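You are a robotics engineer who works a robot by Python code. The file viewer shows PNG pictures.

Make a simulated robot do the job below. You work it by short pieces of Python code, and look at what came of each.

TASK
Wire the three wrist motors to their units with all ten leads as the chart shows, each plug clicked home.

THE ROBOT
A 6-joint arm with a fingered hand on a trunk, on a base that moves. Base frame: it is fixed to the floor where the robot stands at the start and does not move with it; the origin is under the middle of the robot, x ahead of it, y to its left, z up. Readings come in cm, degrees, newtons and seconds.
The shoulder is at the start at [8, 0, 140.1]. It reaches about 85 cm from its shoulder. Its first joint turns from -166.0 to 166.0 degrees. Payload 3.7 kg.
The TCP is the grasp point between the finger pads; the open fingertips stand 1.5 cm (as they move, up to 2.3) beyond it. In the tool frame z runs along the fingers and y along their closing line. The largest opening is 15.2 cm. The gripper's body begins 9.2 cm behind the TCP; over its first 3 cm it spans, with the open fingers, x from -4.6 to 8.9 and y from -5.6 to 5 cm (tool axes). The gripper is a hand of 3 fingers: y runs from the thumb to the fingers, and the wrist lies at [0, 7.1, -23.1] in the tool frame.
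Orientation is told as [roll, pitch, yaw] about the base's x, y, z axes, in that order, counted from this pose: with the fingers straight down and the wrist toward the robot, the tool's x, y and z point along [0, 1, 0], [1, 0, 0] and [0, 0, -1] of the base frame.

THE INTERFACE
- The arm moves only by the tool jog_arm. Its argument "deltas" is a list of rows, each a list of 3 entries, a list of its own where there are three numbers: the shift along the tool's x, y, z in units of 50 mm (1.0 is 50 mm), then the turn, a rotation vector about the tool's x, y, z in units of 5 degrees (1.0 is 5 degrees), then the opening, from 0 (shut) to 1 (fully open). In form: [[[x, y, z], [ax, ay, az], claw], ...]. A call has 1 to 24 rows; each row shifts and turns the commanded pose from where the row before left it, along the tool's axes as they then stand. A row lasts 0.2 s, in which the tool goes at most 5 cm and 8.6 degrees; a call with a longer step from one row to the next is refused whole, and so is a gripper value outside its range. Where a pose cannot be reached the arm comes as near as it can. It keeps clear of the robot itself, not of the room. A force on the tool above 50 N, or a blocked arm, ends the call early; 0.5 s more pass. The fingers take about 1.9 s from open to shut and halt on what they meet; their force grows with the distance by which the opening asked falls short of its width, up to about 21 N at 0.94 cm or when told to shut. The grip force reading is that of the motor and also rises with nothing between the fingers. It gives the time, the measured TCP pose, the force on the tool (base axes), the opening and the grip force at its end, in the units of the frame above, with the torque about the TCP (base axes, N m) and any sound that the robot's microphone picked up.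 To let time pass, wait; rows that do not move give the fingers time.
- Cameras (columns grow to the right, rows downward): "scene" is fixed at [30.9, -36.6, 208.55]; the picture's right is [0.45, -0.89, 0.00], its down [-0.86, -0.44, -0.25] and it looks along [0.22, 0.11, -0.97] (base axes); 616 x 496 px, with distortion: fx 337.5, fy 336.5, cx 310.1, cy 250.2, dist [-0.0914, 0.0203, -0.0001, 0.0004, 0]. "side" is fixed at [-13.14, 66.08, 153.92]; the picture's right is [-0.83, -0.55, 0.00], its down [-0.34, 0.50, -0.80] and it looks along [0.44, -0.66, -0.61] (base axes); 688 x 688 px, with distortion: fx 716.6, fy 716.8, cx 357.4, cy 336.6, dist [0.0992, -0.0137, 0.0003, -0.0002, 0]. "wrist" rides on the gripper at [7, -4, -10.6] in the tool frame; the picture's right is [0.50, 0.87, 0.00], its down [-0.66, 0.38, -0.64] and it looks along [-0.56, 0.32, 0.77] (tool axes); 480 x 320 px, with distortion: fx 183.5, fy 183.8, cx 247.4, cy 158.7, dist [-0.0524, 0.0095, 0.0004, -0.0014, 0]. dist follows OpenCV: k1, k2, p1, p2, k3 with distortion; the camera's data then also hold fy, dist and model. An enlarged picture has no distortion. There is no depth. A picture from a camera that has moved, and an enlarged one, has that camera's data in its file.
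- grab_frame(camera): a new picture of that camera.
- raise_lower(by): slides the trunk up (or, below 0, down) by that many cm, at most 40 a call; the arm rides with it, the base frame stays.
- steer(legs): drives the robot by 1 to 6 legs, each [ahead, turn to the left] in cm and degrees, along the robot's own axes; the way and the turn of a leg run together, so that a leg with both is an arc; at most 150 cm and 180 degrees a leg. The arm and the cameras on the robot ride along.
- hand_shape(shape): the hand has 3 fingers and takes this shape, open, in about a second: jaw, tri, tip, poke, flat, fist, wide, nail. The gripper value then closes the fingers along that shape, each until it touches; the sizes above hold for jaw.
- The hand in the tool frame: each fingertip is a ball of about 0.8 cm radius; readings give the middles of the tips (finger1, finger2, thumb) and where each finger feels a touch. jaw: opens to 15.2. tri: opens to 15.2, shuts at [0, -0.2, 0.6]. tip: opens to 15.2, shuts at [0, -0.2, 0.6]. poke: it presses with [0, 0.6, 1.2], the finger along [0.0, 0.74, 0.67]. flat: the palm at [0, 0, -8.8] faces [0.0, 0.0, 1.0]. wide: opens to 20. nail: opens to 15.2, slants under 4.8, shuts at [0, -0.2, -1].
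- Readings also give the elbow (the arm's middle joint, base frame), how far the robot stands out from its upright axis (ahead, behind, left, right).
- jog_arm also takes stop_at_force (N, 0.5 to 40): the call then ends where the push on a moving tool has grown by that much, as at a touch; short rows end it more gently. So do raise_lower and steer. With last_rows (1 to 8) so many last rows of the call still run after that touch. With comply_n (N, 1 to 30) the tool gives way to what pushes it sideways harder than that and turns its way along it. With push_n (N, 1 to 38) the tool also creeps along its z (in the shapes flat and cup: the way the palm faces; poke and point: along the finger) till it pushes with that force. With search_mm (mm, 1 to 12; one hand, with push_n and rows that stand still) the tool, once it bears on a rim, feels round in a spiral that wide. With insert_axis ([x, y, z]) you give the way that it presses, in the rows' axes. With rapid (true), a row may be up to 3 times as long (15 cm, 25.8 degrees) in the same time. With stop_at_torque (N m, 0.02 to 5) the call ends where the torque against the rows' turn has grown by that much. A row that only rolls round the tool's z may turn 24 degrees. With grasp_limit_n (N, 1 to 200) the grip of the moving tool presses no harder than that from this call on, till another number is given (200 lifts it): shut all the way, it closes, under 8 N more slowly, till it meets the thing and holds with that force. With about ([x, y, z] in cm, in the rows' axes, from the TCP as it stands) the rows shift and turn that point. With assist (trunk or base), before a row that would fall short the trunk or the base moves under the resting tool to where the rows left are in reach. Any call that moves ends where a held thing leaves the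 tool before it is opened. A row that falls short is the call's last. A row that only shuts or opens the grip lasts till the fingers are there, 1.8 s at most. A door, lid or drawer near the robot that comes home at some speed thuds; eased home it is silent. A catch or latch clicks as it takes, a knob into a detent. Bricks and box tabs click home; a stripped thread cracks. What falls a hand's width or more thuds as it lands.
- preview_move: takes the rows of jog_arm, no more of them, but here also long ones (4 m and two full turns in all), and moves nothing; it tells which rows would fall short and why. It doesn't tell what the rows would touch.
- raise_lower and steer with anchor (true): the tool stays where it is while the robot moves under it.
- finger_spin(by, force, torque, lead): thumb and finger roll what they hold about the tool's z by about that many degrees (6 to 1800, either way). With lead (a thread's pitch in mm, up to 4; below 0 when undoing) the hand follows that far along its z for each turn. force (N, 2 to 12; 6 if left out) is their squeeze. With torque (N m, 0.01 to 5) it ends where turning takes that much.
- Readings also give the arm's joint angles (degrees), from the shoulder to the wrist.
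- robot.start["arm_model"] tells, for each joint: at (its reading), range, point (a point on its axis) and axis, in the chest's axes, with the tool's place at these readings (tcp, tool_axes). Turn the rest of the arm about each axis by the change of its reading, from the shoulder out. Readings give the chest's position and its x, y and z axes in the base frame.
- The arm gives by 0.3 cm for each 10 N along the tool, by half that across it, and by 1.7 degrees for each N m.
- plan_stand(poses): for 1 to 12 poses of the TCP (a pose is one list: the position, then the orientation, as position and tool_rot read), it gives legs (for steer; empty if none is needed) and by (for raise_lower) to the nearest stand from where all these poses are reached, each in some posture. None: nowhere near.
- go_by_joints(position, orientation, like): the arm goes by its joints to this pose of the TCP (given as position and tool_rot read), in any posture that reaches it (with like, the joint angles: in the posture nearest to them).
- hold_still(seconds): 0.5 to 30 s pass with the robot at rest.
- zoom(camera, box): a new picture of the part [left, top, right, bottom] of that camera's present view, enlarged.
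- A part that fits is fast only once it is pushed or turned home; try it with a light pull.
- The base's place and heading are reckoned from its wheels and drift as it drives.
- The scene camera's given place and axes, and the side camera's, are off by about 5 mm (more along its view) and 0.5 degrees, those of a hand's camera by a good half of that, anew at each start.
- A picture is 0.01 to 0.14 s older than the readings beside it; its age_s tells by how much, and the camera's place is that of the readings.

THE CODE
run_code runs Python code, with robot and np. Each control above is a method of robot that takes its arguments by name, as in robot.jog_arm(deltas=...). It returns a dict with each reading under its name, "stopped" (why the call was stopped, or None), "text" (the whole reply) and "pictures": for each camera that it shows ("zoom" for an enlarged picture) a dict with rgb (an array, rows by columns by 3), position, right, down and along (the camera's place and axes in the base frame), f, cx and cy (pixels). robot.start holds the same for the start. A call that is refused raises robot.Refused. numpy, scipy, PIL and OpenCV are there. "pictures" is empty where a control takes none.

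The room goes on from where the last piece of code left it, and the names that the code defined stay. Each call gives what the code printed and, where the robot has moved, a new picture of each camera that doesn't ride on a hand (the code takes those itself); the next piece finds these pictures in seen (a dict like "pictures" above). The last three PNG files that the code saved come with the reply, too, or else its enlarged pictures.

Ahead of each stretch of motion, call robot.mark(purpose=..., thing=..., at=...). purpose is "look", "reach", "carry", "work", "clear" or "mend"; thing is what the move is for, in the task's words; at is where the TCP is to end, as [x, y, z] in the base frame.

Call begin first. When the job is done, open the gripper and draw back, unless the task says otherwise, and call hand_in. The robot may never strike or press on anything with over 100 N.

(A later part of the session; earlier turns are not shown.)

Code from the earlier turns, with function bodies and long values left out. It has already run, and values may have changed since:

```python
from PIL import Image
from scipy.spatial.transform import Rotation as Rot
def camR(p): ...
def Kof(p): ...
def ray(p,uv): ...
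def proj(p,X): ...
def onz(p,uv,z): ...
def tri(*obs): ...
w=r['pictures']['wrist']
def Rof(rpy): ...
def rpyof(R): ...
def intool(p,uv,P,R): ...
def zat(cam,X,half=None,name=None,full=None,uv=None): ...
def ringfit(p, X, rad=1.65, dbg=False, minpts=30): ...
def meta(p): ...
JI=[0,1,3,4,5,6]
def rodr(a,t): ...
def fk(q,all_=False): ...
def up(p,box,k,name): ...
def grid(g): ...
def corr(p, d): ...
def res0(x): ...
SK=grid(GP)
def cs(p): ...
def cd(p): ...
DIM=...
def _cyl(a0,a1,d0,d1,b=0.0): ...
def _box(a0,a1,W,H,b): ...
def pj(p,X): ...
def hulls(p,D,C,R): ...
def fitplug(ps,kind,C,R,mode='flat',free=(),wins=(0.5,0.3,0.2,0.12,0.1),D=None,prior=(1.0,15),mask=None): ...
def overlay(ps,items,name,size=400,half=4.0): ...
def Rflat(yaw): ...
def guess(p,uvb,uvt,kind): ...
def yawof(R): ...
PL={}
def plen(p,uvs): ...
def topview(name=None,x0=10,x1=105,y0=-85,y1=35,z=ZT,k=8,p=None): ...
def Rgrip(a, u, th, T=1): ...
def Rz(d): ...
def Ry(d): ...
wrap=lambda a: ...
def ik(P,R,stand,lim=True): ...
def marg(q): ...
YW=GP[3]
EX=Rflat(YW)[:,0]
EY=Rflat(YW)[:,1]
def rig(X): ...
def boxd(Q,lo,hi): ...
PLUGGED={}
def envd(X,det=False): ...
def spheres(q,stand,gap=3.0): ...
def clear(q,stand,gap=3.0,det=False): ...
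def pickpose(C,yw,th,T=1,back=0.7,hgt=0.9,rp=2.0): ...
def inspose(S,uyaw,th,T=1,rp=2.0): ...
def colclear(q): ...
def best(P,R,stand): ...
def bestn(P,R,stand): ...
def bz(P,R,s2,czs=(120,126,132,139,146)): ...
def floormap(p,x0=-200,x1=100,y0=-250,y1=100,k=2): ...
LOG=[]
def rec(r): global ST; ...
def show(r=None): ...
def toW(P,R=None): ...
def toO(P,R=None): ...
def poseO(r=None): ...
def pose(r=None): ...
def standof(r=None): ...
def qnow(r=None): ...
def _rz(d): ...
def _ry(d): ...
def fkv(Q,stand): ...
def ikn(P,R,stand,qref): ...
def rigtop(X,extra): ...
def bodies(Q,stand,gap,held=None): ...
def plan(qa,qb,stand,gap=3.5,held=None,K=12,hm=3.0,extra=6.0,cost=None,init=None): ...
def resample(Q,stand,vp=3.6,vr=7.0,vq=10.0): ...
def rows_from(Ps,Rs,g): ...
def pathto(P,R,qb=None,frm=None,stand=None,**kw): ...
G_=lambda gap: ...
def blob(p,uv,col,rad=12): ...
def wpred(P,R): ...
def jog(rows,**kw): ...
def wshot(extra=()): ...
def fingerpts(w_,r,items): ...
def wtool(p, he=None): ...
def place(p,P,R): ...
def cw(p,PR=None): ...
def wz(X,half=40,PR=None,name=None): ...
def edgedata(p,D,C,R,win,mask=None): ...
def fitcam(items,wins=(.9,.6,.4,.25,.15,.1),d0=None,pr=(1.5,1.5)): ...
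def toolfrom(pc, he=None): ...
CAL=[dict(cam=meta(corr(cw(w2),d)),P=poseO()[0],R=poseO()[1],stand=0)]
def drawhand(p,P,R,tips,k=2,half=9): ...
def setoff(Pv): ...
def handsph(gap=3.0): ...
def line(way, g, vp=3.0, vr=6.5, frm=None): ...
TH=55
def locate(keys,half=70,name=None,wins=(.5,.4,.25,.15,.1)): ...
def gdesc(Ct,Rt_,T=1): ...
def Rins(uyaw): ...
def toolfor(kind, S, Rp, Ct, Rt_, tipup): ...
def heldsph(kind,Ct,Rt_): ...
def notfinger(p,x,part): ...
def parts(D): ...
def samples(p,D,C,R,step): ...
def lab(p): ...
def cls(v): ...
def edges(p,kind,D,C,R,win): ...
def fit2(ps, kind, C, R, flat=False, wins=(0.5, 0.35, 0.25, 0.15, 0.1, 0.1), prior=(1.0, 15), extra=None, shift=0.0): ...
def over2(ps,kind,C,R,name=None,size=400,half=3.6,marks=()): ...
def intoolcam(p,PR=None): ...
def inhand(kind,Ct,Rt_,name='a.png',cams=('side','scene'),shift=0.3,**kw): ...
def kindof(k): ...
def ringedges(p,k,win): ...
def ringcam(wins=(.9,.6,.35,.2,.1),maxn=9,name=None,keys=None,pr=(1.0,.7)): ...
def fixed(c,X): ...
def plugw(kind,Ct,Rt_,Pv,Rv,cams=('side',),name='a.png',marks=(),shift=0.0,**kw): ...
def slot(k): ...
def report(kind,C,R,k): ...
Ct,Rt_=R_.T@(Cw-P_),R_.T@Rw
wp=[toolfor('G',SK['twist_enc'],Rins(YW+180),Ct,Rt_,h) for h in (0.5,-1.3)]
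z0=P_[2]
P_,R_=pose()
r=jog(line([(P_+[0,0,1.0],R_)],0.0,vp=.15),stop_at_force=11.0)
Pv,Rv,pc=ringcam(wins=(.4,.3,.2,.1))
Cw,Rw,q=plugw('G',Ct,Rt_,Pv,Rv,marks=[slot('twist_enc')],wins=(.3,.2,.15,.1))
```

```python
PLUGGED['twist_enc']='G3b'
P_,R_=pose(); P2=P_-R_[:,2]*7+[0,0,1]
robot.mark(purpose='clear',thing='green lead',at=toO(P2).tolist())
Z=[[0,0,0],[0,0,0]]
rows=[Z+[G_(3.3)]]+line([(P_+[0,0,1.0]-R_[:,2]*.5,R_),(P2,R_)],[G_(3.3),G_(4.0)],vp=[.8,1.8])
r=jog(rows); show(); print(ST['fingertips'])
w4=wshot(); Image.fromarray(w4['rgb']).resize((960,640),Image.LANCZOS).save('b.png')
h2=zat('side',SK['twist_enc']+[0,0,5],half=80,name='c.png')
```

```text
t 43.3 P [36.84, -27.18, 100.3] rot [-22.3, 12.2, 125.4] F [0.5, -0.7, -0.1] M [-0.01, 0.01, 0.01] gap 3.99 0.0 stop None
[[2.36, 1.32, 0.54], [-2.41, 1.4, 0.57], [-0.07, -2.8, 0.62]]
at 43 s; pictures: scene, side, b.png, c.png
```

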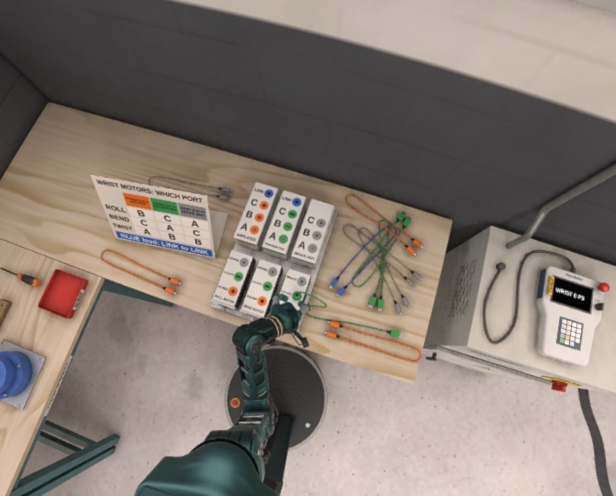

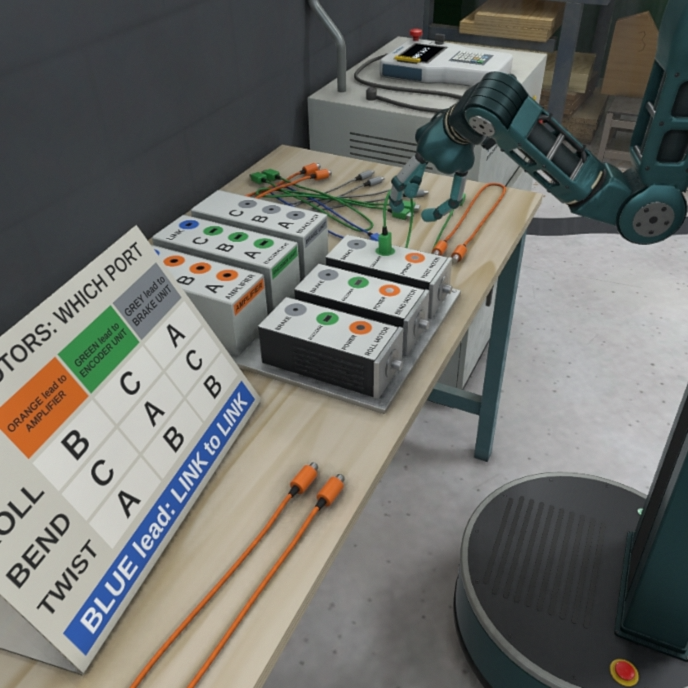

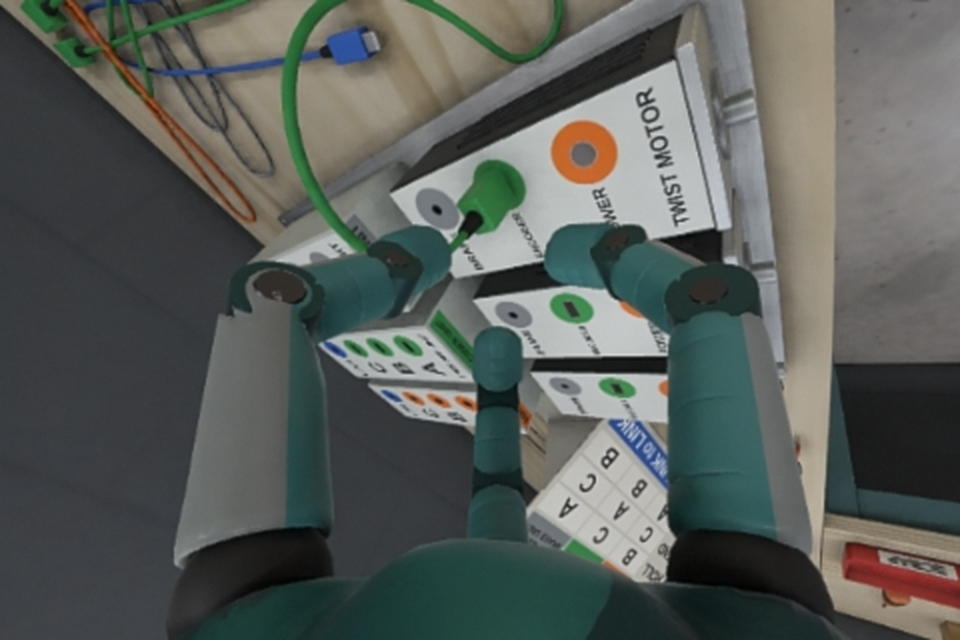

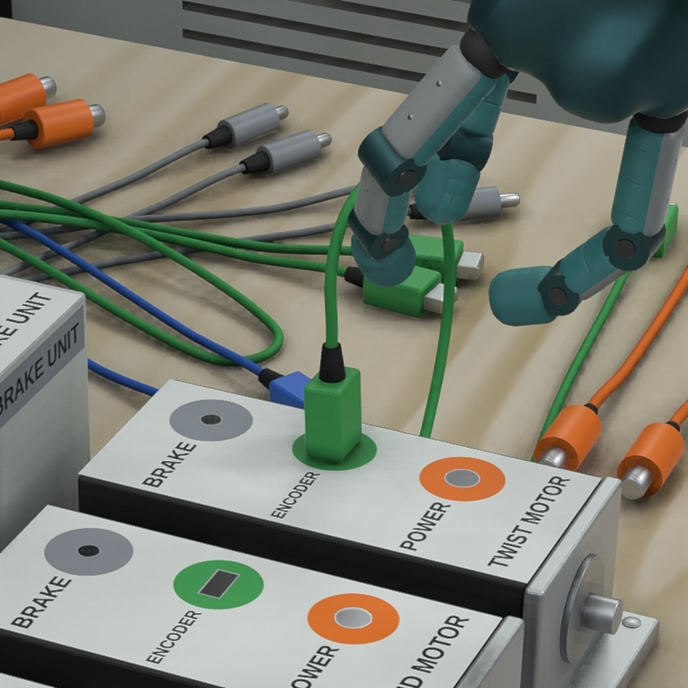

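```python
Pv,Rv,pc=ringcam(wins=(.4,.3,.2,.1)); setoff(Pv); CAL.append(dict(cam=meta(pc),P=poseO()[0],R=poseO()[1],stand=0))
CT0=np.array([-1.03,-.55,1.55]); RT0=Rgrip([1,0,0],[0,0,1],65).T
def grasp(C,yw,th=TH,T=1,gap=3.95,back=1.0): return pickpose(C,yw,th,T,back=back,hgt=1.12,rp=gap/2+.8)
def insp(k,uy=180,up=0.0): return toolfor(kindof(k),SK[k],Rins(YW+uy),CT0,RT0,up)
def ahead(d,cz=None):
    s=standof(); return (s[0]+d*np.cos(np.radians(s[2])),s[1]+d*np.sin(np.radians(s[2])),s[2],cz or s[3])
def table_(items,ds,czs):
    for d in ds:
        for cz in czs:
            s=ahead(d,cz); print('d',d,'cz',cz,' | '.join('%s %d %s'%(n,b[0],'' if b[1] is None else b[1][JI].round().astype(int).tolist()) for n,b in [(n,bestn(P,R,s)) for n,(P,R) in items]))
print(standof())
table_([('Ba',grasp(*PL['Ba'][1:])),('Bb',grasp(*PL['Bb'][1:])),('encL',insp('encL')),('ampL',insp('ampL'))],[22,26,30],[134,140,146])
```

```text
rings {'twist_pow': 72, 'twist_enc': 53, 'bend_pow': 16, 'twist_brake': 70, 'bend_enc': 72, 'bend_brake': 72, 'brkA': 24, 'roll_pow': 21, 'roll_enc': 72} res 0.006 seen-read [ 0.   -0.05  0.1 ] rot [ 0.09 -0.12 -0.01]
(np.float64(-3.3816997690007558), np.float64(-35.362244782385154), 10.725600061409358, np.float64(140.40340938464414))
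d 22 cz 134 Ba -99  | Bb -99  | encL 12 [-25, 21, 105, -52, -96, -104] | ampL 14 [-38, 31, 89, -57, -100, -92]
d 22 cz 140 Ba 8 [15, 39, 24, -30, -98, -125] | Bb 13 [23, 36, 31, -31, -101, -127] | encL 26 [-25, 17, 97, -51, -89, -95] | ampL 19 [-38, 28, 80, -56, -94, -83]
d 22 cz 146 Ba -99  | Bb -99  | encL 34 [-25, 16, 87, -52, -81, -86] | ampL 19 [-38, 27, 69, -55, -87, -73]
d 26 cz 134 Ba -99  | Bb -99  | encL 8 [-28, 16, 114, -53, -100, -106] | ampL 10 [-41, 26, 97, -59, -105, -94]
d 26 cz 140 Ba 6 [16, 25, 51, -33, -108, -133] | Bb 6 [25, 24, 53, -33, -108, -134] | encL 21 [-28, 12, 106, -52, -92, -96] | ampL 16 [-41, 23, 89, -57, -99, -84]
d 26 cz 146 Ba -99  | Bb -99  | encL 30 [-28, 9, 95, -53, -85, -86] | ampL 19 [-41, 21, 78, -56, -92, -74]
d 30 cz 134 Ba -99  | Bb -99  | encL 4 [-32, 11, 121, -56, -103, -106] | ampL 5 [-45, 22, 105, -61, -109, -95]
d 30 cz 140 Ba 3 [18, 17, 65, -35, -112, -138] | Bb 4 [28, 16, 65, -35, -111, -139] | encL 17 [-32, 6, 113, -54, -96, -96] | ampL 11 [-45, 18, 97, -58, -103, -85]
d 30 cz 146 Ba 18 [18, 24, 39, -32, -96, -127] | Bb 19 [28, 23, 40, -33, -95, -129] | encL 26 [-32, 4, 103, -54, -88, -85] | ampL 18 [-45, 16, 86, -57, -97, -74]
at 43 s; pictures: 210_zoom.png, 211_zoom.png, 212_zoom.png
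```

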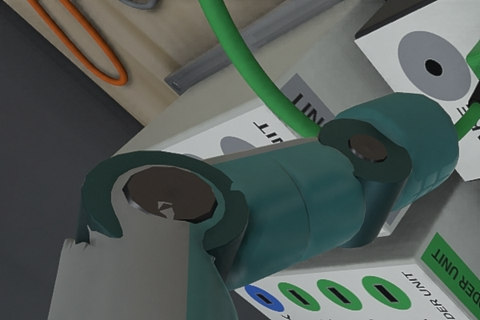

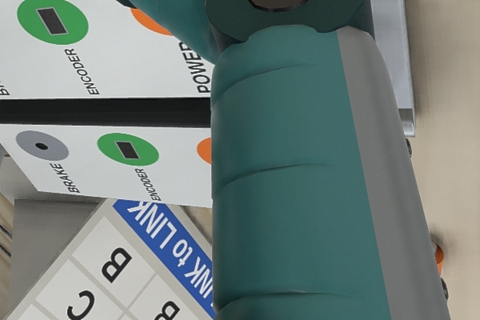

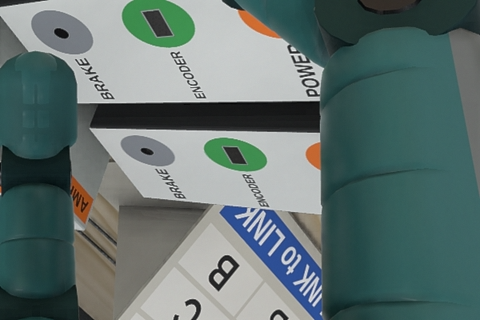

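```python
def blank(): Image.new('RGB',(8,8)).save('a.png')
def wview(name='b.png',k=1.5):
    im=wshot()['rgb']; Image.fromarray(im).resize((int(480*k),int(320*k)),Image.LANCZOS).save(name)
robot.mark(purpose='reach',thing='blue lead',at=toO(grasp(*PL['Ba'][1:])[0]).tolist())
r=rec(robot.raise_lower(by=6)); r=rec(robot.steer(legs=[[29.5,0]])); show(); print(standof(),ST['robot x, y, heading'])
Pv,Rv,pc=ringcam(name='b.png',wins=(1.5,1.0,.6,.35,.2,.1))
```

```text
t 47.1 P [66.23, -21.81, 106.33] rot [-22.2, 12.1, 125.3] F [0.7, -0.6, 0.0] M [0.01, 0.01, 0.03] gap 3.99 0.1 stop None
(np.float64(26.068300230999245), np.float64(-29.852244782385156), 10.643588789969215, np.float64(146.42340938464412)) [25.24, -29.86, 10.8]
rings {'brkA': 67, 'brkB': 72, 'brkC': 72, 'encA': 72, 'encB': 30, 'encL': 49, 'ampA': 39} res 0.007 seen-read [ 0.06  0.14 -0.13] rot [ 0.17 -0.19  0.02]
at 47 s; pictures: scene, side, b.png
```

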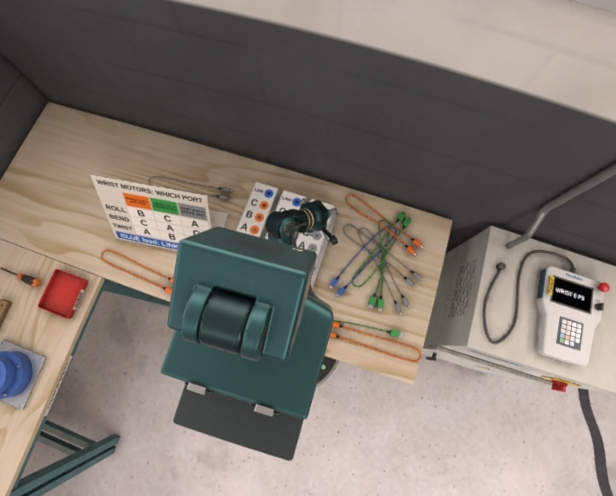

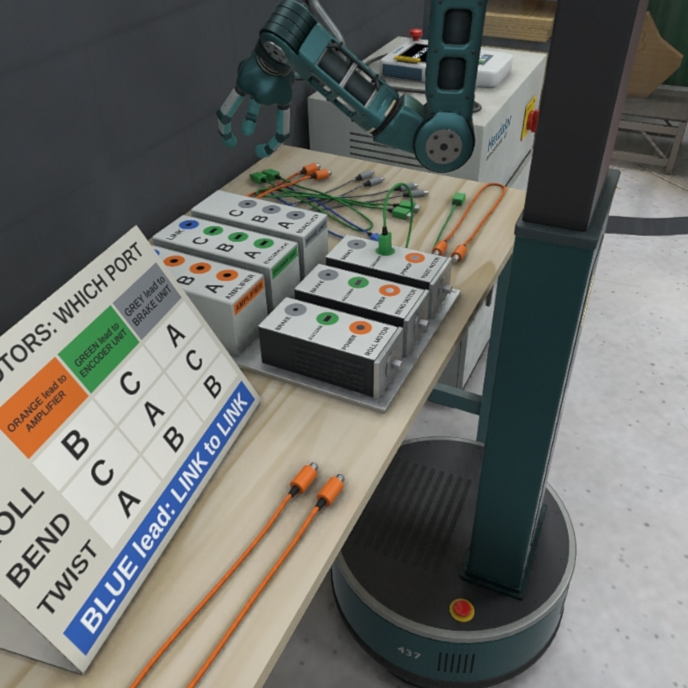

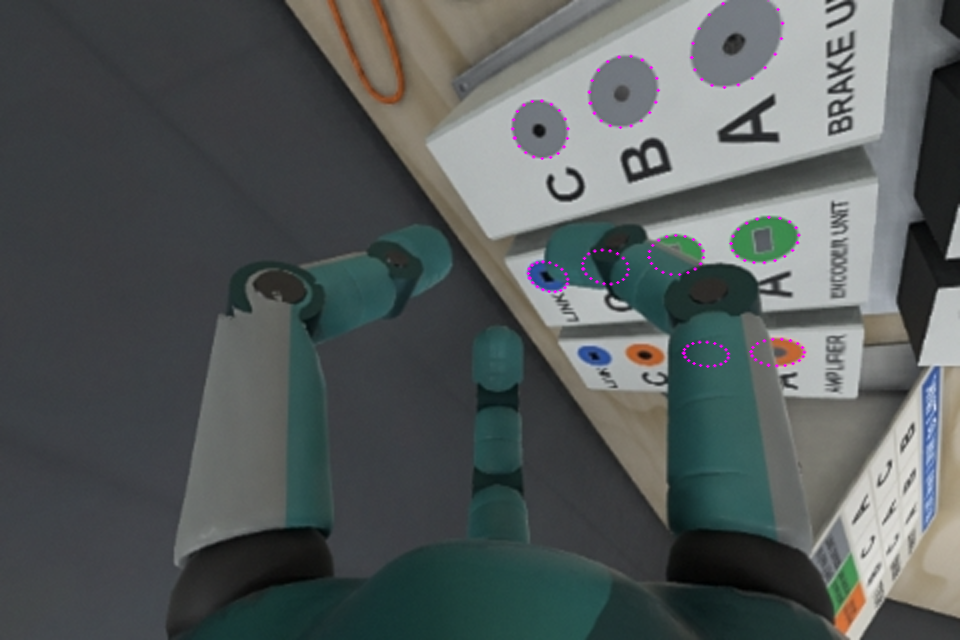

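```python
setoff(Pv)
ARCH=[np.r_[42.5,-31,98,5.0],np.r_[43,-37,94,4.0]]
def rigtop(X,extra):
    Q=rig(X); d=np.minimum(boxd(Q,[-11.3,-14.2,80],[8.7,17.1,90.4+extra]),boxd(Q,[12.2,-14,80],[35.9,17.1,93.4+extra]))
    for k in PLUGGED: d=np.minimum(d,boxd(X,SK[k],SK[k]+[0,0,10])-2.5)
    for s in ARCH: d=np.minimum(d,np.linalg.norm(X-s[:3],axis=1)-s[3])
    return d
GAP={'G':3.9,'B':3.45,'O':3.7,'Y':3.2}; BACK={'G':1.0,'B':0.95,'O':1.1,'Y':1.05}
def gpose(key,th=None,T=1):
    kind,C,yw=PL[key]; return grasp(C,yw,th or TH,T,GAP[kind],BACK[kind])
def hover(key,th=None,T=1,up=2.6,back=2.8):
    P,R=gpose(key,th,T); return P-Rflat(PL[key][2])[:,0]*back+[0,0,up],R
def remeasure(key,name=None,cams=('scene','side'),wins=(.4,.3,.2,.12,.1),flat=True):
    kind,C,yw=PL[key]; ps=[cw(wz(C,half=62)) if c=='wrist' else fixed(c,C) for c in cams]
    C2,R2,q=fit2(ps,kind,C,Rflat(yw),flat=flat,wins=wins); print(key,'moved',C2-C,'yaw %.1f -> %.1f'%(yw,yawof(R2)),q)
    if name: over2(ps,kind,C2,R2,name,size=360,half=4.5)
    PL[key]=(kind,C2,yawof(R2)); return C2,R2
def goto(P,R,g,**kw):
    Ps,Rs,Q=pathto(P,R,**kw); rows=rows_from(Ps,Rs,g); t=robot.preview_move(deltas=rows[:24])['text']
    assert t.startswith('every row'),t
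    r=jog(rows); show(); dq=np.abs(qnow()-Q[-1]).max(); print('off',pose()[0]-P,'dq %.1f'%dq); return r
Ph,Rh=hover('Ba'); m,qb=bestn(Ph,Rh,standof()); print(m,qb,clear(bestn(*gpose('Ba'),standof())[1],standof(),3.45,True))
r=goto(Ph,Rh,G_(GAP['B']),gap=3.5,extra=3)
wview(); remeasure('Ba','a.png',cams=('wrist',))
```

```text
17.35918201472333 [  18.3    28.08    0.     36.93  -32.37  -97.64 -128.56] {'table': (0.0, 17)}
rows 15 len 28 arm clr 8.5 hand clr 2.6 margin 8.0 zmax 107 q [ -19.   -6.    0.  136.  -48.  -94. -110.] [  18.   28.    0.   37.  -32.  -98. -129.]
t 50.5 P [56.27, -37.06, 87.36] rot [51.2, -24.4, 97.3] F [-1.0, -0.5, -1.0] M [0.0, -0.03, -0.02] gap 3.37 0.1 stop None
off [-0.2  -0.22  0.08] dq 0.3
Ba moved [ 0.06 -0.26  0.  ] yaw 169.1 -> 169.1 (0.016, 98, 105, [105], [])
at 51 s; pictures: scene, side, b.png, a.png
```

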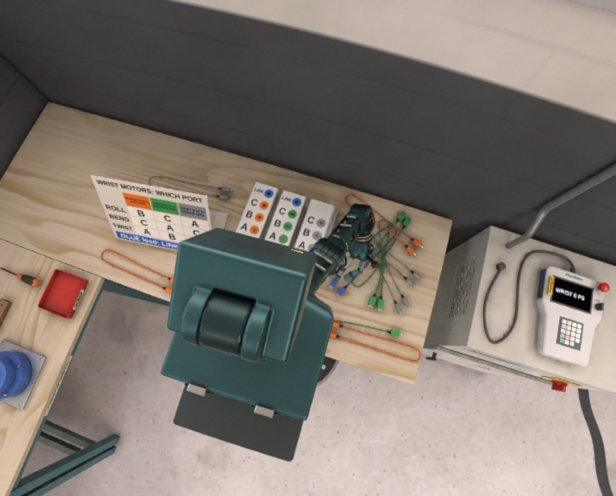

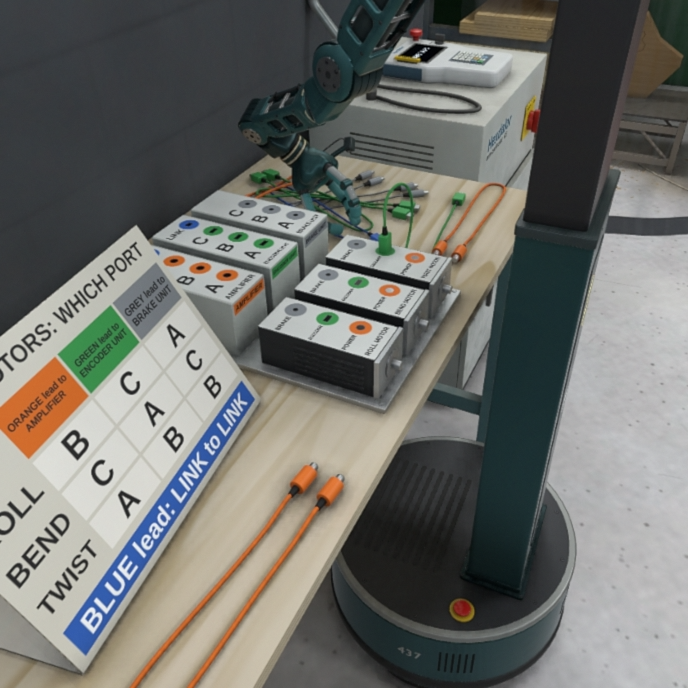

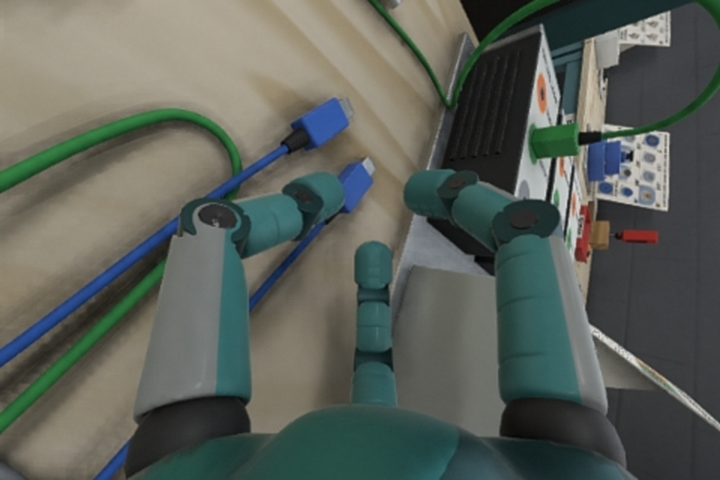

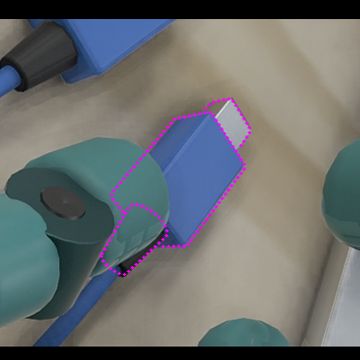

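```python
def slidein(key,th=None,T=1,back=2.2,up=(.5,.3),force=2.5):
    kind,C,yw=PL[key]; Pg,Rg=gpose(key,th,T); a=Rflat(yw)[:,0]
    r=jog(line([(Pg-back*a+[0,0,up[0]],Rg),(Pg+[0,0,up[1]],Rg),(Pg-[0,0,.45],Rg)],G_(GAP[kind]),vp=[.5,.5,.15]),stop_at_force=force)
    P_,R_=pose(); e=Rflat(yw).T@(P_-Pg); print('at',e,'F',r['force']); return e
def heard(r): return [l for l in r['text'].split('\n') if l.startswith('heard')]
def close(key,n=2):
    kind,C,yw=PL[key]; P_,R_=pose(); r=jog([Z+[0.0]]*(1+n)); print('gap',r['finger_gap'],r['finger_force'],'F',r['force'],r.get('touch'),r['fingertips'])
    return R_.T@(C-P_),R_.T@Rflat(yw)
def inhand(kind,Ct,Rt_,name='a.png',cams=(),shift=0.3,**kw):
    P,R=pose(); uv=proj(wtool(w),Ct); ps=[wtool(zat('wrist',None,half=62,full=w,uv=uv))]+[intoolcam(fixed(c,P+R@Ct)) for c in cams]
    C2,R2,q=fit2(ps,kind,Ct,Rt_,shift=shift,**kw)
    if name: over2(ps,kind,C2,R2,name)
    print('in hand',C2,q,gdesc(C2,R2)); return C2,R2
e=slidein('Ba')
if abs(e[0])<.4 and abs(e[2])<.4:
    remeasure('Ba',None,cams=('wrist',),wins=(.6,.4,.25,.15,.1))
    Ct,Rt_=close('Ba'); Ct,Rt_=inhand('B',Ct,Rt_)
wview()
```

```text
STOPPED: stopped in row 15: the force on the tool changed by as much as was asked; the commanded pose now lies on the row's line, as far along as the tool got
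at [-0.31 -0.07 -0.38] F [0.0, 0.1, 0.3]
Ba moved [ 0.21 -0.08  0.  ] yaw 169.1 -> 169.3 (0.025, 111, 144, [144], [])
gap 1.58 0.1 F [-0.6, 0.3, 0.0] [None, [-1.33, 0.32, 0.72], [-0.41, -1.32, 0.59]] [[0.99, 0.57, 0.76], [-1.64, 0.77, 0.67], [-0.04, -1.97, 0.61]]
in hand [-0.67 -0.4   1.76] (0.018, 94, 102, [102], []) theta 51.4 side -3.2 roll -11.0 tips(a,s,u) [[0.42, -0.44, 2.09], [-1.09, -1.5, 0.2], [-0.95, 1.6, 0.86]]
at 55 s; pictures: scene, side, a.png, b.png
```

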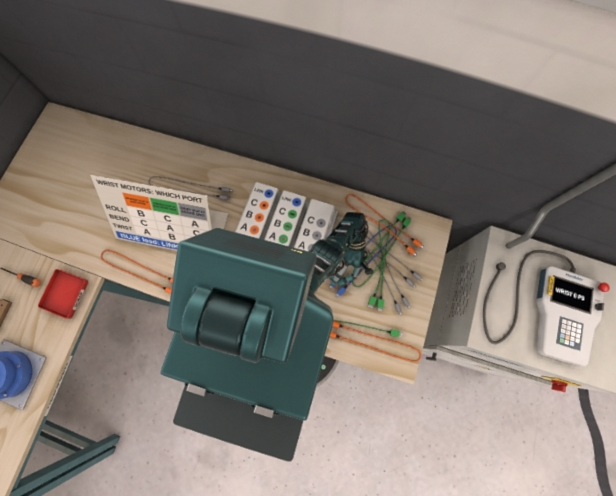

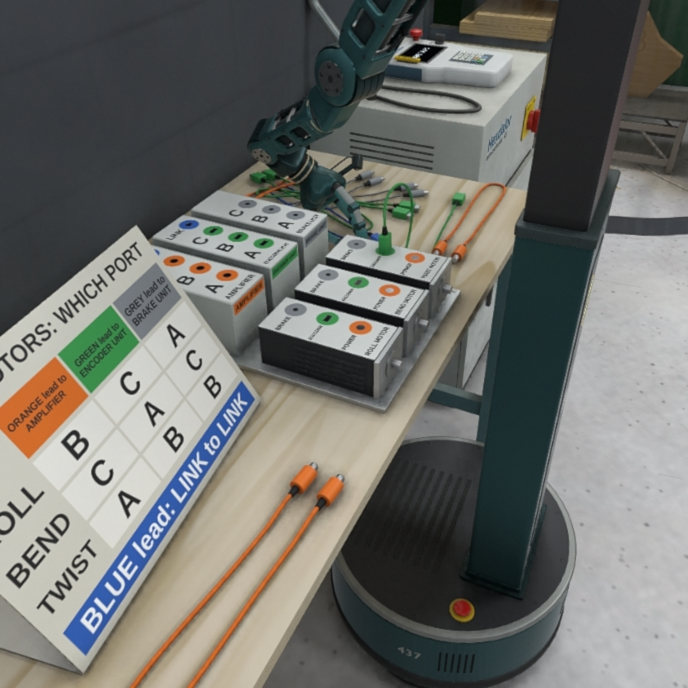

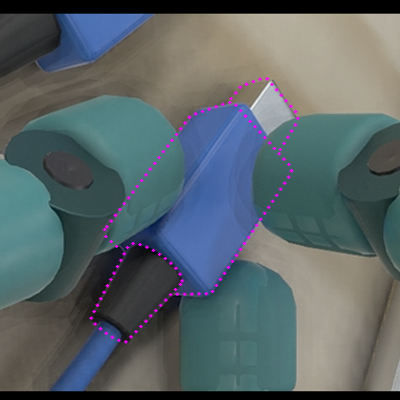

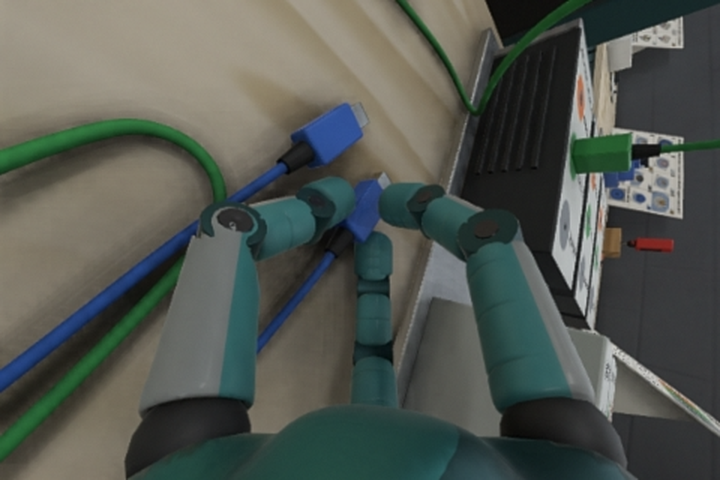

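```python
r=jog([Z+[0.0]]*3); print(r['text'])
Ct,Rt_=inhand('B',Ct,Rgrip([1,0,0],[0,0,1],55).T,cams=('scene',))
```

```text
time: 56.4
position: [54.09, -36.55, 84.35]
tool_rot: [51.2, -23.9, 97.8]
force: [0.1, -0.9, 1.6]
mean force: [-0.47, 0.08, 1.09]
moment: [-0.02, 0.02, 0.04]
finger_gap: 1.51
finger_force: 21.0
shape: jaw
fingertips: [[-0.2, -0.18, 0.11], [-1.45, 0.75, 0.5], [-0.03, -1.75, 0.56]]
touch: [[-0.51, -0.15, 0.93], [-1.06, 0.24, 0.53], [-0.28, -1.31, 0.59]]
joint angles: [17.8, 26.9, 0.0, 31.4, -32.3, -92.1, -124.8]
elbow: [51.61, -30.69, 117.42]
joints allow a turn about the tool's z of: [0.0, -40.0]
trunk travel left (down, up): [-82.1, 1.9]
robot x, y, heading: [25.24, -29.86, 10.8]
stands out: [50.2, 26.8, 30.4, 30.4]
chest position: [25.08, -30.07, 146.08]
chest axes: [[0.9828, 0.1847, 0.0001], [-0.1847, 0.9828, 0.0], [-0.0001, 0.0, 1.0]]
in hand [-0.54 -0.54  1.35] (0.011, 148, 177, [91, 86], [[-0.51, 0.13]]) theta 56.3 side -0.5 roll 1.4 tips(a,s,u) [[-0.77, -0.11, 1.08], [-0.8, -1.56, 0.39], [-0.74, 1.31, 0.27]]
at 56 s; pictures: scene, side, a.png
```

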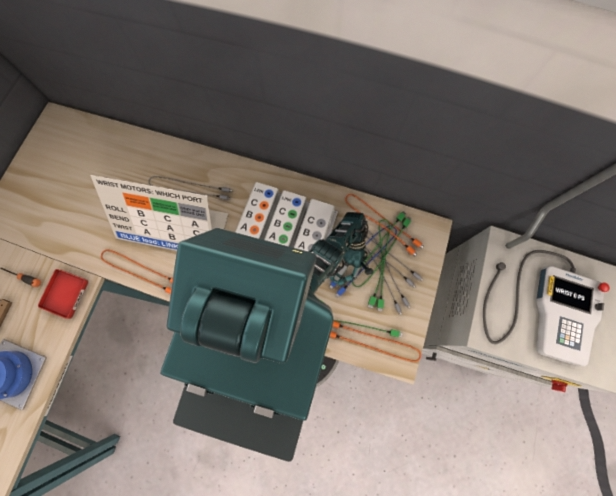

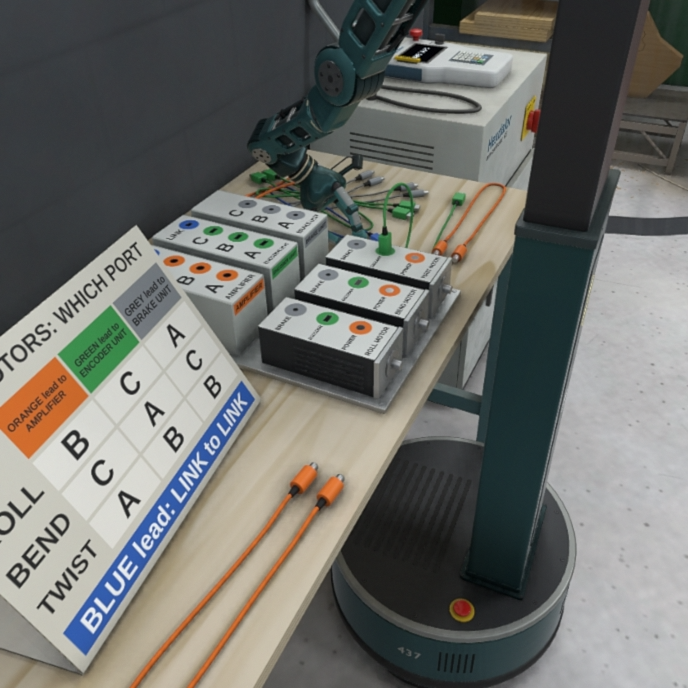

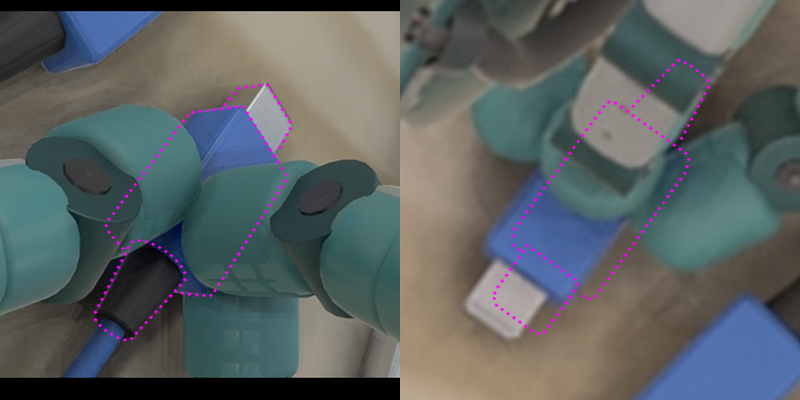

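```python
def carry(kind,k,uy,Ct,Rt_,lift=3.0,up=2.5,run=True,qb=None,nmax=None,**kw):
    P_,R_=pose(); Pl=P_+[0,0,lift]; Pi,Ri=toolfor(kind,SK[k],Rins(YW+uy),Ct,Rt_,up)
    kw.setdefault('extra',3)
    Ps,Rs,Q=pathto(Pi,Ri,qb=qb,frm=(Pl,R_,qnow()),gap=1.5,held=heldsph(kind,Ct,Rt_),**kw)
    rows=(line([(P_+[0,0,min(lift,.8)],R_),(Pl,R_)],0.0,vp=[.8,1.3]) if lift else [])+rows_from(Ps,Rs,0.0)
    if not run: print(np.c_[Ps,Q[:,JI]][::2].round()); return rows
    t=robot.preview_move(deltas=rows[:24])['text']; assert t.startswith('every row'),t
    robot.mark(purpose='carry',thing=THING[kind],at=toO(toolfor(kind,SK[k],Rins(YW+uy),Ct,Rt_,-1.1)[0]).tolist())
    r=jog(rows[:nmax]); show(); print(r.get('touch'),r['fingertips'],heard(r)); return rows
THING={'G':'green lead','B':'blue lead','O':'orange lead','Y':'grey lead'}
def tilt(Ct,Rt_,deg,piv=(-.8,0,.35)):
    Rn=Rt_@Ry(deg); pv=Ct+Rt_@np.array(piv); return pv-Rn@np.array(piv),Rn
Ce,Re=tilt(Ct,Rt_,5); print(gdesc(Ce,Re))
rows=carry('B','encL',180,Ce,Re,run=False)
```

```text
theta 61.3 side -0.7 roll 1.4 tips(a,s,u) [[-0.83, -0.11, 1.08], [-0.8, -1.56, 0.39], [-0.73, 1.31, 0.27]]
rows 14 len 38 arm clr 7.9 hand clr 2.4 margin 8.0 zmax 101 q [  18.   21.    0.   49.  -33. -102. -131.] [-32.   3.   0. 107. -55. -87. -86.]
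[[  55.  -36.   88.   18.   21.   49.  -33. -102. -131.]
 [  59.  -35.   90.   14.   19.   63.  -35. -105. -132.]
 [  63.  -34.   93.    9.   16.   80.  -38. -107. -131.]
 [  66.  -31.   96.    3.   14.   94.  -42. -107. -129.]
 [  69.  -27.   99.   -6.   11.  105.  -45. -106. -122.]
 [  70.  -21.  101.  -16.    8.  110.  -49. -102. -112.]
 [  71.  -15.  101.  -26.    5.  111.  -52.  -94.  -98.]
 [  71.  -11.   99.  -32.    3.  107.  -55.  -87.  -86.]]
at 56 s; pictures: none, as the robot has not moved
```

```python
def measure(kind,k,Ct,Rt_,cams=('side',),name='a.png',wins=(.5,.35,.25,.15,.1,.1),rw=(.7,.5,.35,.2,.1),**kw):
    Pv,Rv,pc=ringcam(wins=rw); setoff(Pv)
    Cw,Rw,q=plugw(kind,Ct,Rt_,Pv,Rv,cams=cams,name=name,marks=[slot(k)],wins=wins,**kw); print(q); report(kind,Cw,Rw,k)
    P_,R_=pose(); print(gdesc(Rv.T@(Cw-Pv),Rv.T@Rw)); return R_.T@(Cw-P_),R_.T@Rw
rows=carry('B','encL',180,Ce,Re,vp=3.0)
Ct,Rt_=measure('B','encL',Ce,Re); wview()
```

```text
rows 15 len 38 arm clr 7.9 hand clr 2.4 margin 8.0 zmax 101 q [  18.   21.    0.   49.  -33. -102. -131.] [-32.   3.   0. 107. -55. -87. -86.]
t 60.6 P [70.4, -11.1, 99.21] rot [-25.9, 13.2, 126.4] F [-0.8, -0.3, 0.3] M [0.03, 0.04, -0.03] gap 1.52 18.2 stop None
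[[-0.36, -0.24, 0.85], [-1.16, 0.39, 0.59], [-0.2, -1.25, 0.45]] [[-0.13, -0.15, 0.2], [-1.45, 0.75, 0.5], [-0.03, -1.75, 0.56]] []
rings {'encB': 72, 'encC': 72, 'encL': 72, 'ampB': 72, 'ampC': 37, 'ampA': 44} res 0.009 seen-read [-0.04  0.16  0.05] rot [ 0.23 -0.14 -0.09]
(0.015, 154, 179, [82, 97], [[0.0, 0.0]])
tip-socket (rig) [-0.17  0.28  2.49] lean -2.7 -0.1 u yaw 2.0
theta 58.3 side -1.1 roll -0.7 tips(a,s,u) [[-0.87, 0.01, 1.34], [-1.0, -1.42, 0.57], [-0.91, 1.46, 0.56]]
at 61 s; pictures: scene, side, a.png, b.png
```

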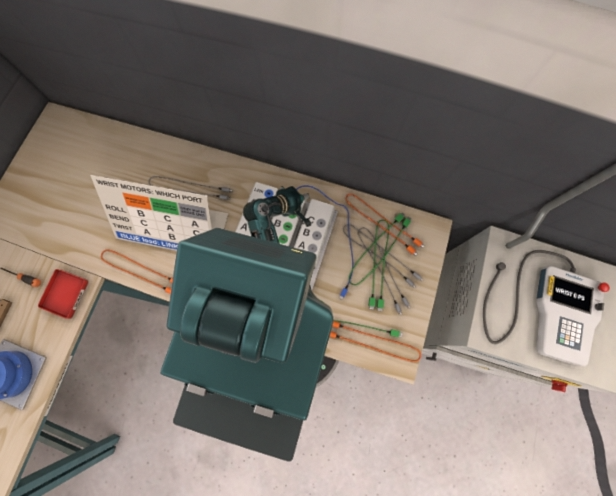

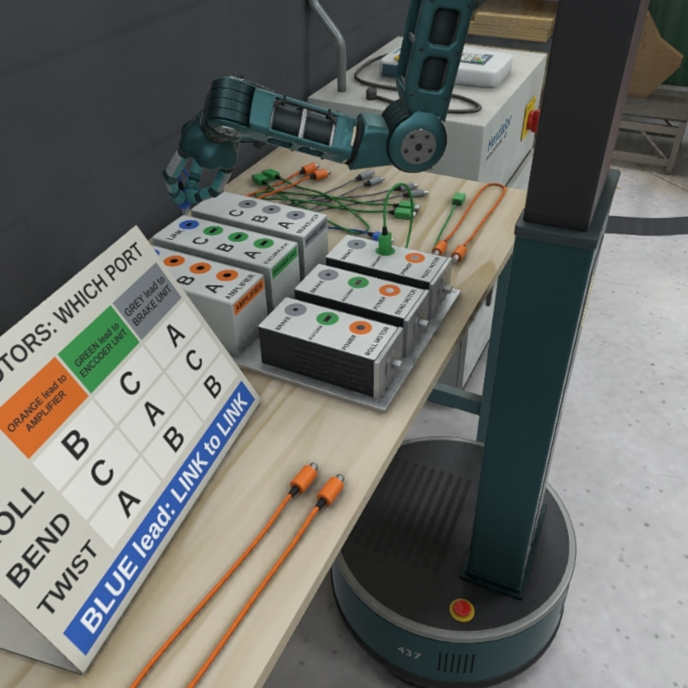

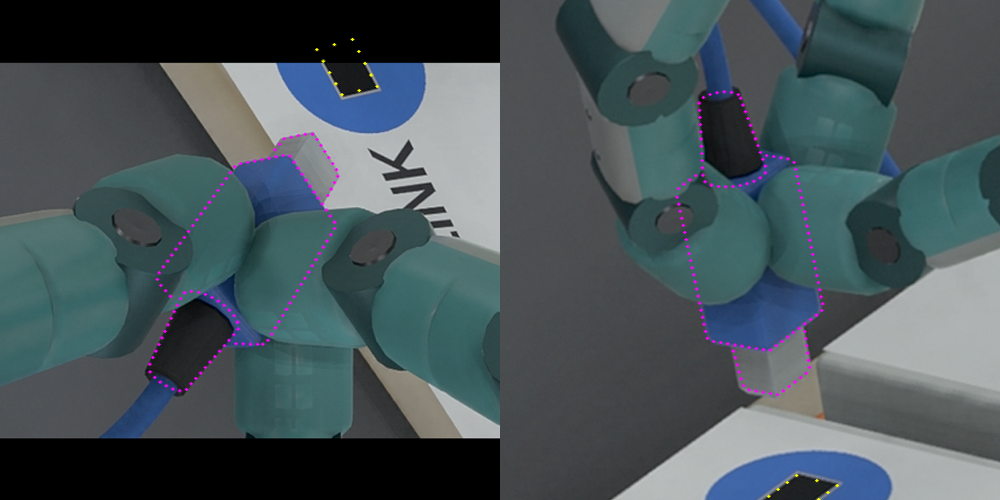

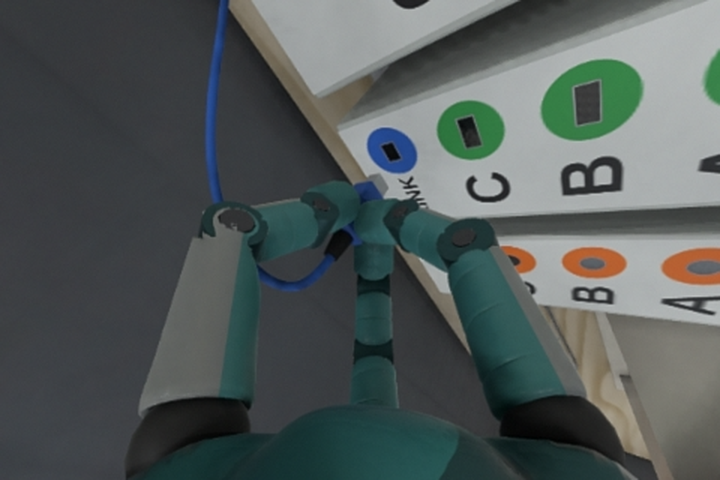

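```python
def tipdepth(kind,k,Ct,Rt_):
    D=DIM[kind]; P_,R_=pose(); return Rflat(YW).T@(P_+R_@(Ct+Rt_[:,0]*(D['L']/2+D['Lt']))-SK[k])
def curuy(Rt_):
    R=pose()[1]@Rt_; return np.degrees(np.arctan2(R[1,2],R[0,2]))-YW
def insert(kind,k,Ct,Rt_,uy=None,fmax=20.0,dxy=(0,0)):
    D=DIM[kind]; uy=curuy(Rt_) if uy is None else uy; Rp=Rins(YW+uy); S=SK[k]+EX*dxy[0]+EY*dxy[1]
    robot.mark(purpose='work',thing=THING[kind],at=toO(toolfor(kind,S,Rp,Ct,Rt_,-D['Lt'])[0]).tolist())
    r=jog(line([toolfor(kind,S,Rp,Ct,Rt_,h) for h in (0.5,-0.6)],0.0,vp=[.5,.16]),stop_at_force=4.5)
    e=tipdepth(kind,k,Ct,Rt_); print('entered',e,'F',r['force'],heard(r))
    if e[2]>-0.2: print('ON THE RIM?'); return False
    return press(kind,k,Ct,Rt_,fmax)
def press(kind,k,Ct,Rt_,fmax=20.0,over=0.62):
    e=tipdepth(kind,k,Ct,Rt_); P_,R_=pose(); d=DIM[kind]['Lt']+e[2]+over
    r=jog(line([(P_-[0,0,d],R_)],0.0,vp=.16),stop_at_force=fmax); print('pressed',tipdepth(kind,k,Ct,Rt_),'F',r.get('mean force',r['force']),heard(r))
    return bool(heard(r))
def tug(kind,k,Ct,Rt_,n=4.0):
    P_,R_=pose(); f=ST['force'][2]; r=jog(line([(P_+[0,0,(f+n)/18],R_)],0.0,vp=.25)+[Z+[0.0]]*2,stop_at_force=8.0)
    F=r.get('mean force',r['force']); print('tug F',F,'tip',tipdepth(kind,k,Ct,Rt_),heard(r)); return F[2]<-1.5
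REL={'G':3.3,'B':2.8,'O':3.1,'Y':2.55}
def release(kind,k,Ct,Rt_,dist=8.0,gap=None,side=(0,0,0)):
    P_,R_=pose(); Rw=R_@Rt_; Cw=P_+R_@Ct; phi=np.degrees(np.arccos(-R_[2,2])); dp=max(0,phi-23)
    pv=Cw-Rw[:,0]*.85+Rw[:,2]*.4; ax=np.cross(R_[:,2],[0,0,-1.]); ax/=np.linalg.norm(ax); Rr=Rot.from_rotvec(ax*np.radians(dp)).as_matrix()
    P1,R1=pv+Rr@(P_-pv),Rr@R_; P2=P1-R1[:,2]*dist+[0,0,1]+np.array(side)
    robot.mark(purpose='clear',thing=THING[kind],at=toO(P2).tolist())
    rows=(line([(P1,R1)],G_(REL[kind]-.7),vr=5) if dp>2 else [])+[Z+[G_(REL[kind])]]
    if dp<=2: P1,R1=P_,R_
    rows+=line([(P1+[0,0,1.0]-R1[:,2]*.6,R1),(P2,R1)],[G_(REL[kind]),G_(gap or 3.7)],vp=[.8,2.0],frm=(P1,R1))
    r=jog(rows); PLUGGED[k]=kind; show(); print(heard(r))
ok=insert('B','encL',Ct,Rt_,uy=180)
if ok:
    ok=tug('B','encL',Ct,Rt_)
    if ok: release('B','encL',Ct,Rt_,gap=GAP['B'])
h2=zat('side',SK['encL']+[0,0,4],half=70,name='c.png'); wview()
```

```text
STOPPED: stopped in row 11: the force on the tool changed by as much as was asked; the commanded pose now lies on the row's line, as far along as the tool got
entered [0.18 0.06 0.12] F [-0.9, 0.3, 1.0] []
ON THE RIM?
at 64 s; pictures: scene, side, c.png, b.png
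```

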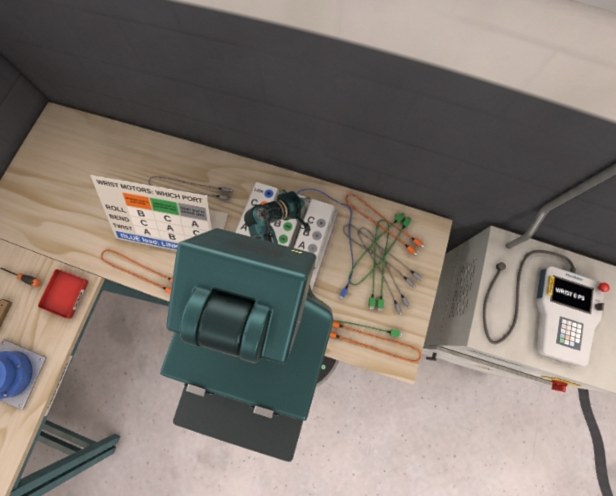

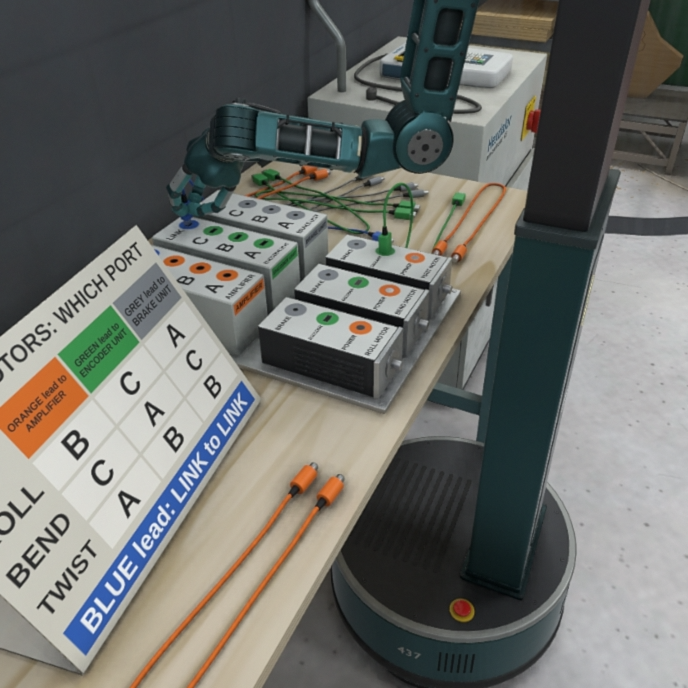

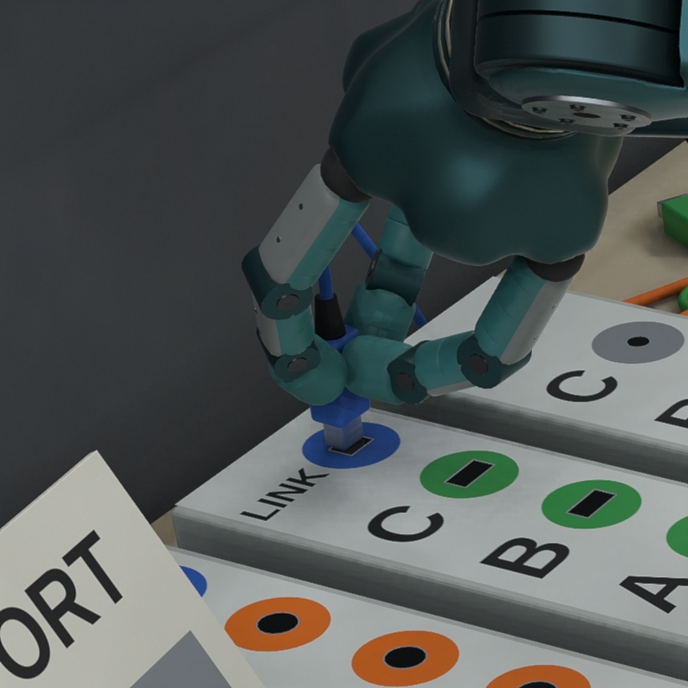

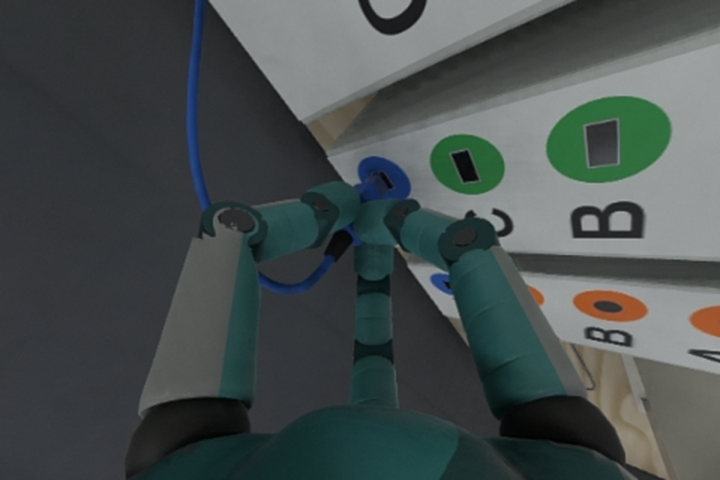

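```python
Ct,Rt_=measure('B','encL',Ct,Rt_,wins=(.3,.2,.15,.1,.1),rw=(.4,.3,.2,.1))
for l in LOG[-3:]: print(l['position'],l['tool_rot'],l['joint angles'],l['chest position'])
```

```text
rings {'encB': 72, 'encC': 72, 'encL': 47, 'ampB': 72, 'ampC': 19, 'ampL': 37} res 0.006 seen-read [ 0.05 -0.1  -0.11] rot [ 0.14 -0.19 -0.07]
(0.01, 127, 146, [62, 84], [[0.0, 0.0]])
tip-socket (rig) [0.26 0.   0.06] lean 1.4 0.7 u yaw 0.4
theta 59.2 side -0.4 roll -1.0 tips(a,s,u) [[-0.9, -0.0, 1.45], [-0.95, -1.41, 0.55], [-0.89, 1.46, 0.55]]
[54.09, -36.55, 84.35] [51.2, -23.9, 97.8] [17.8, 26.9, 0.0, 31.4, -32.3, -92.1, -124.8] [25.08, -30.07, 146.08]
[70.4, -11.1, 99.21] [-25.9, 13.2, 126.4] [-32.5, 2.2, 0.0, 107.9, -54.9, -87.4, -85.5] [25.09, -30.08, 146.08]
[70.58, -11.25, 96.76] [-28.9, 14.5, 123.8] [-33.3, 0.6, 0.0, 102.3, -58.0, -83.8, -76.2] [25.0, -30.09, 146.09]
at 64 s; pictures: a.png
```

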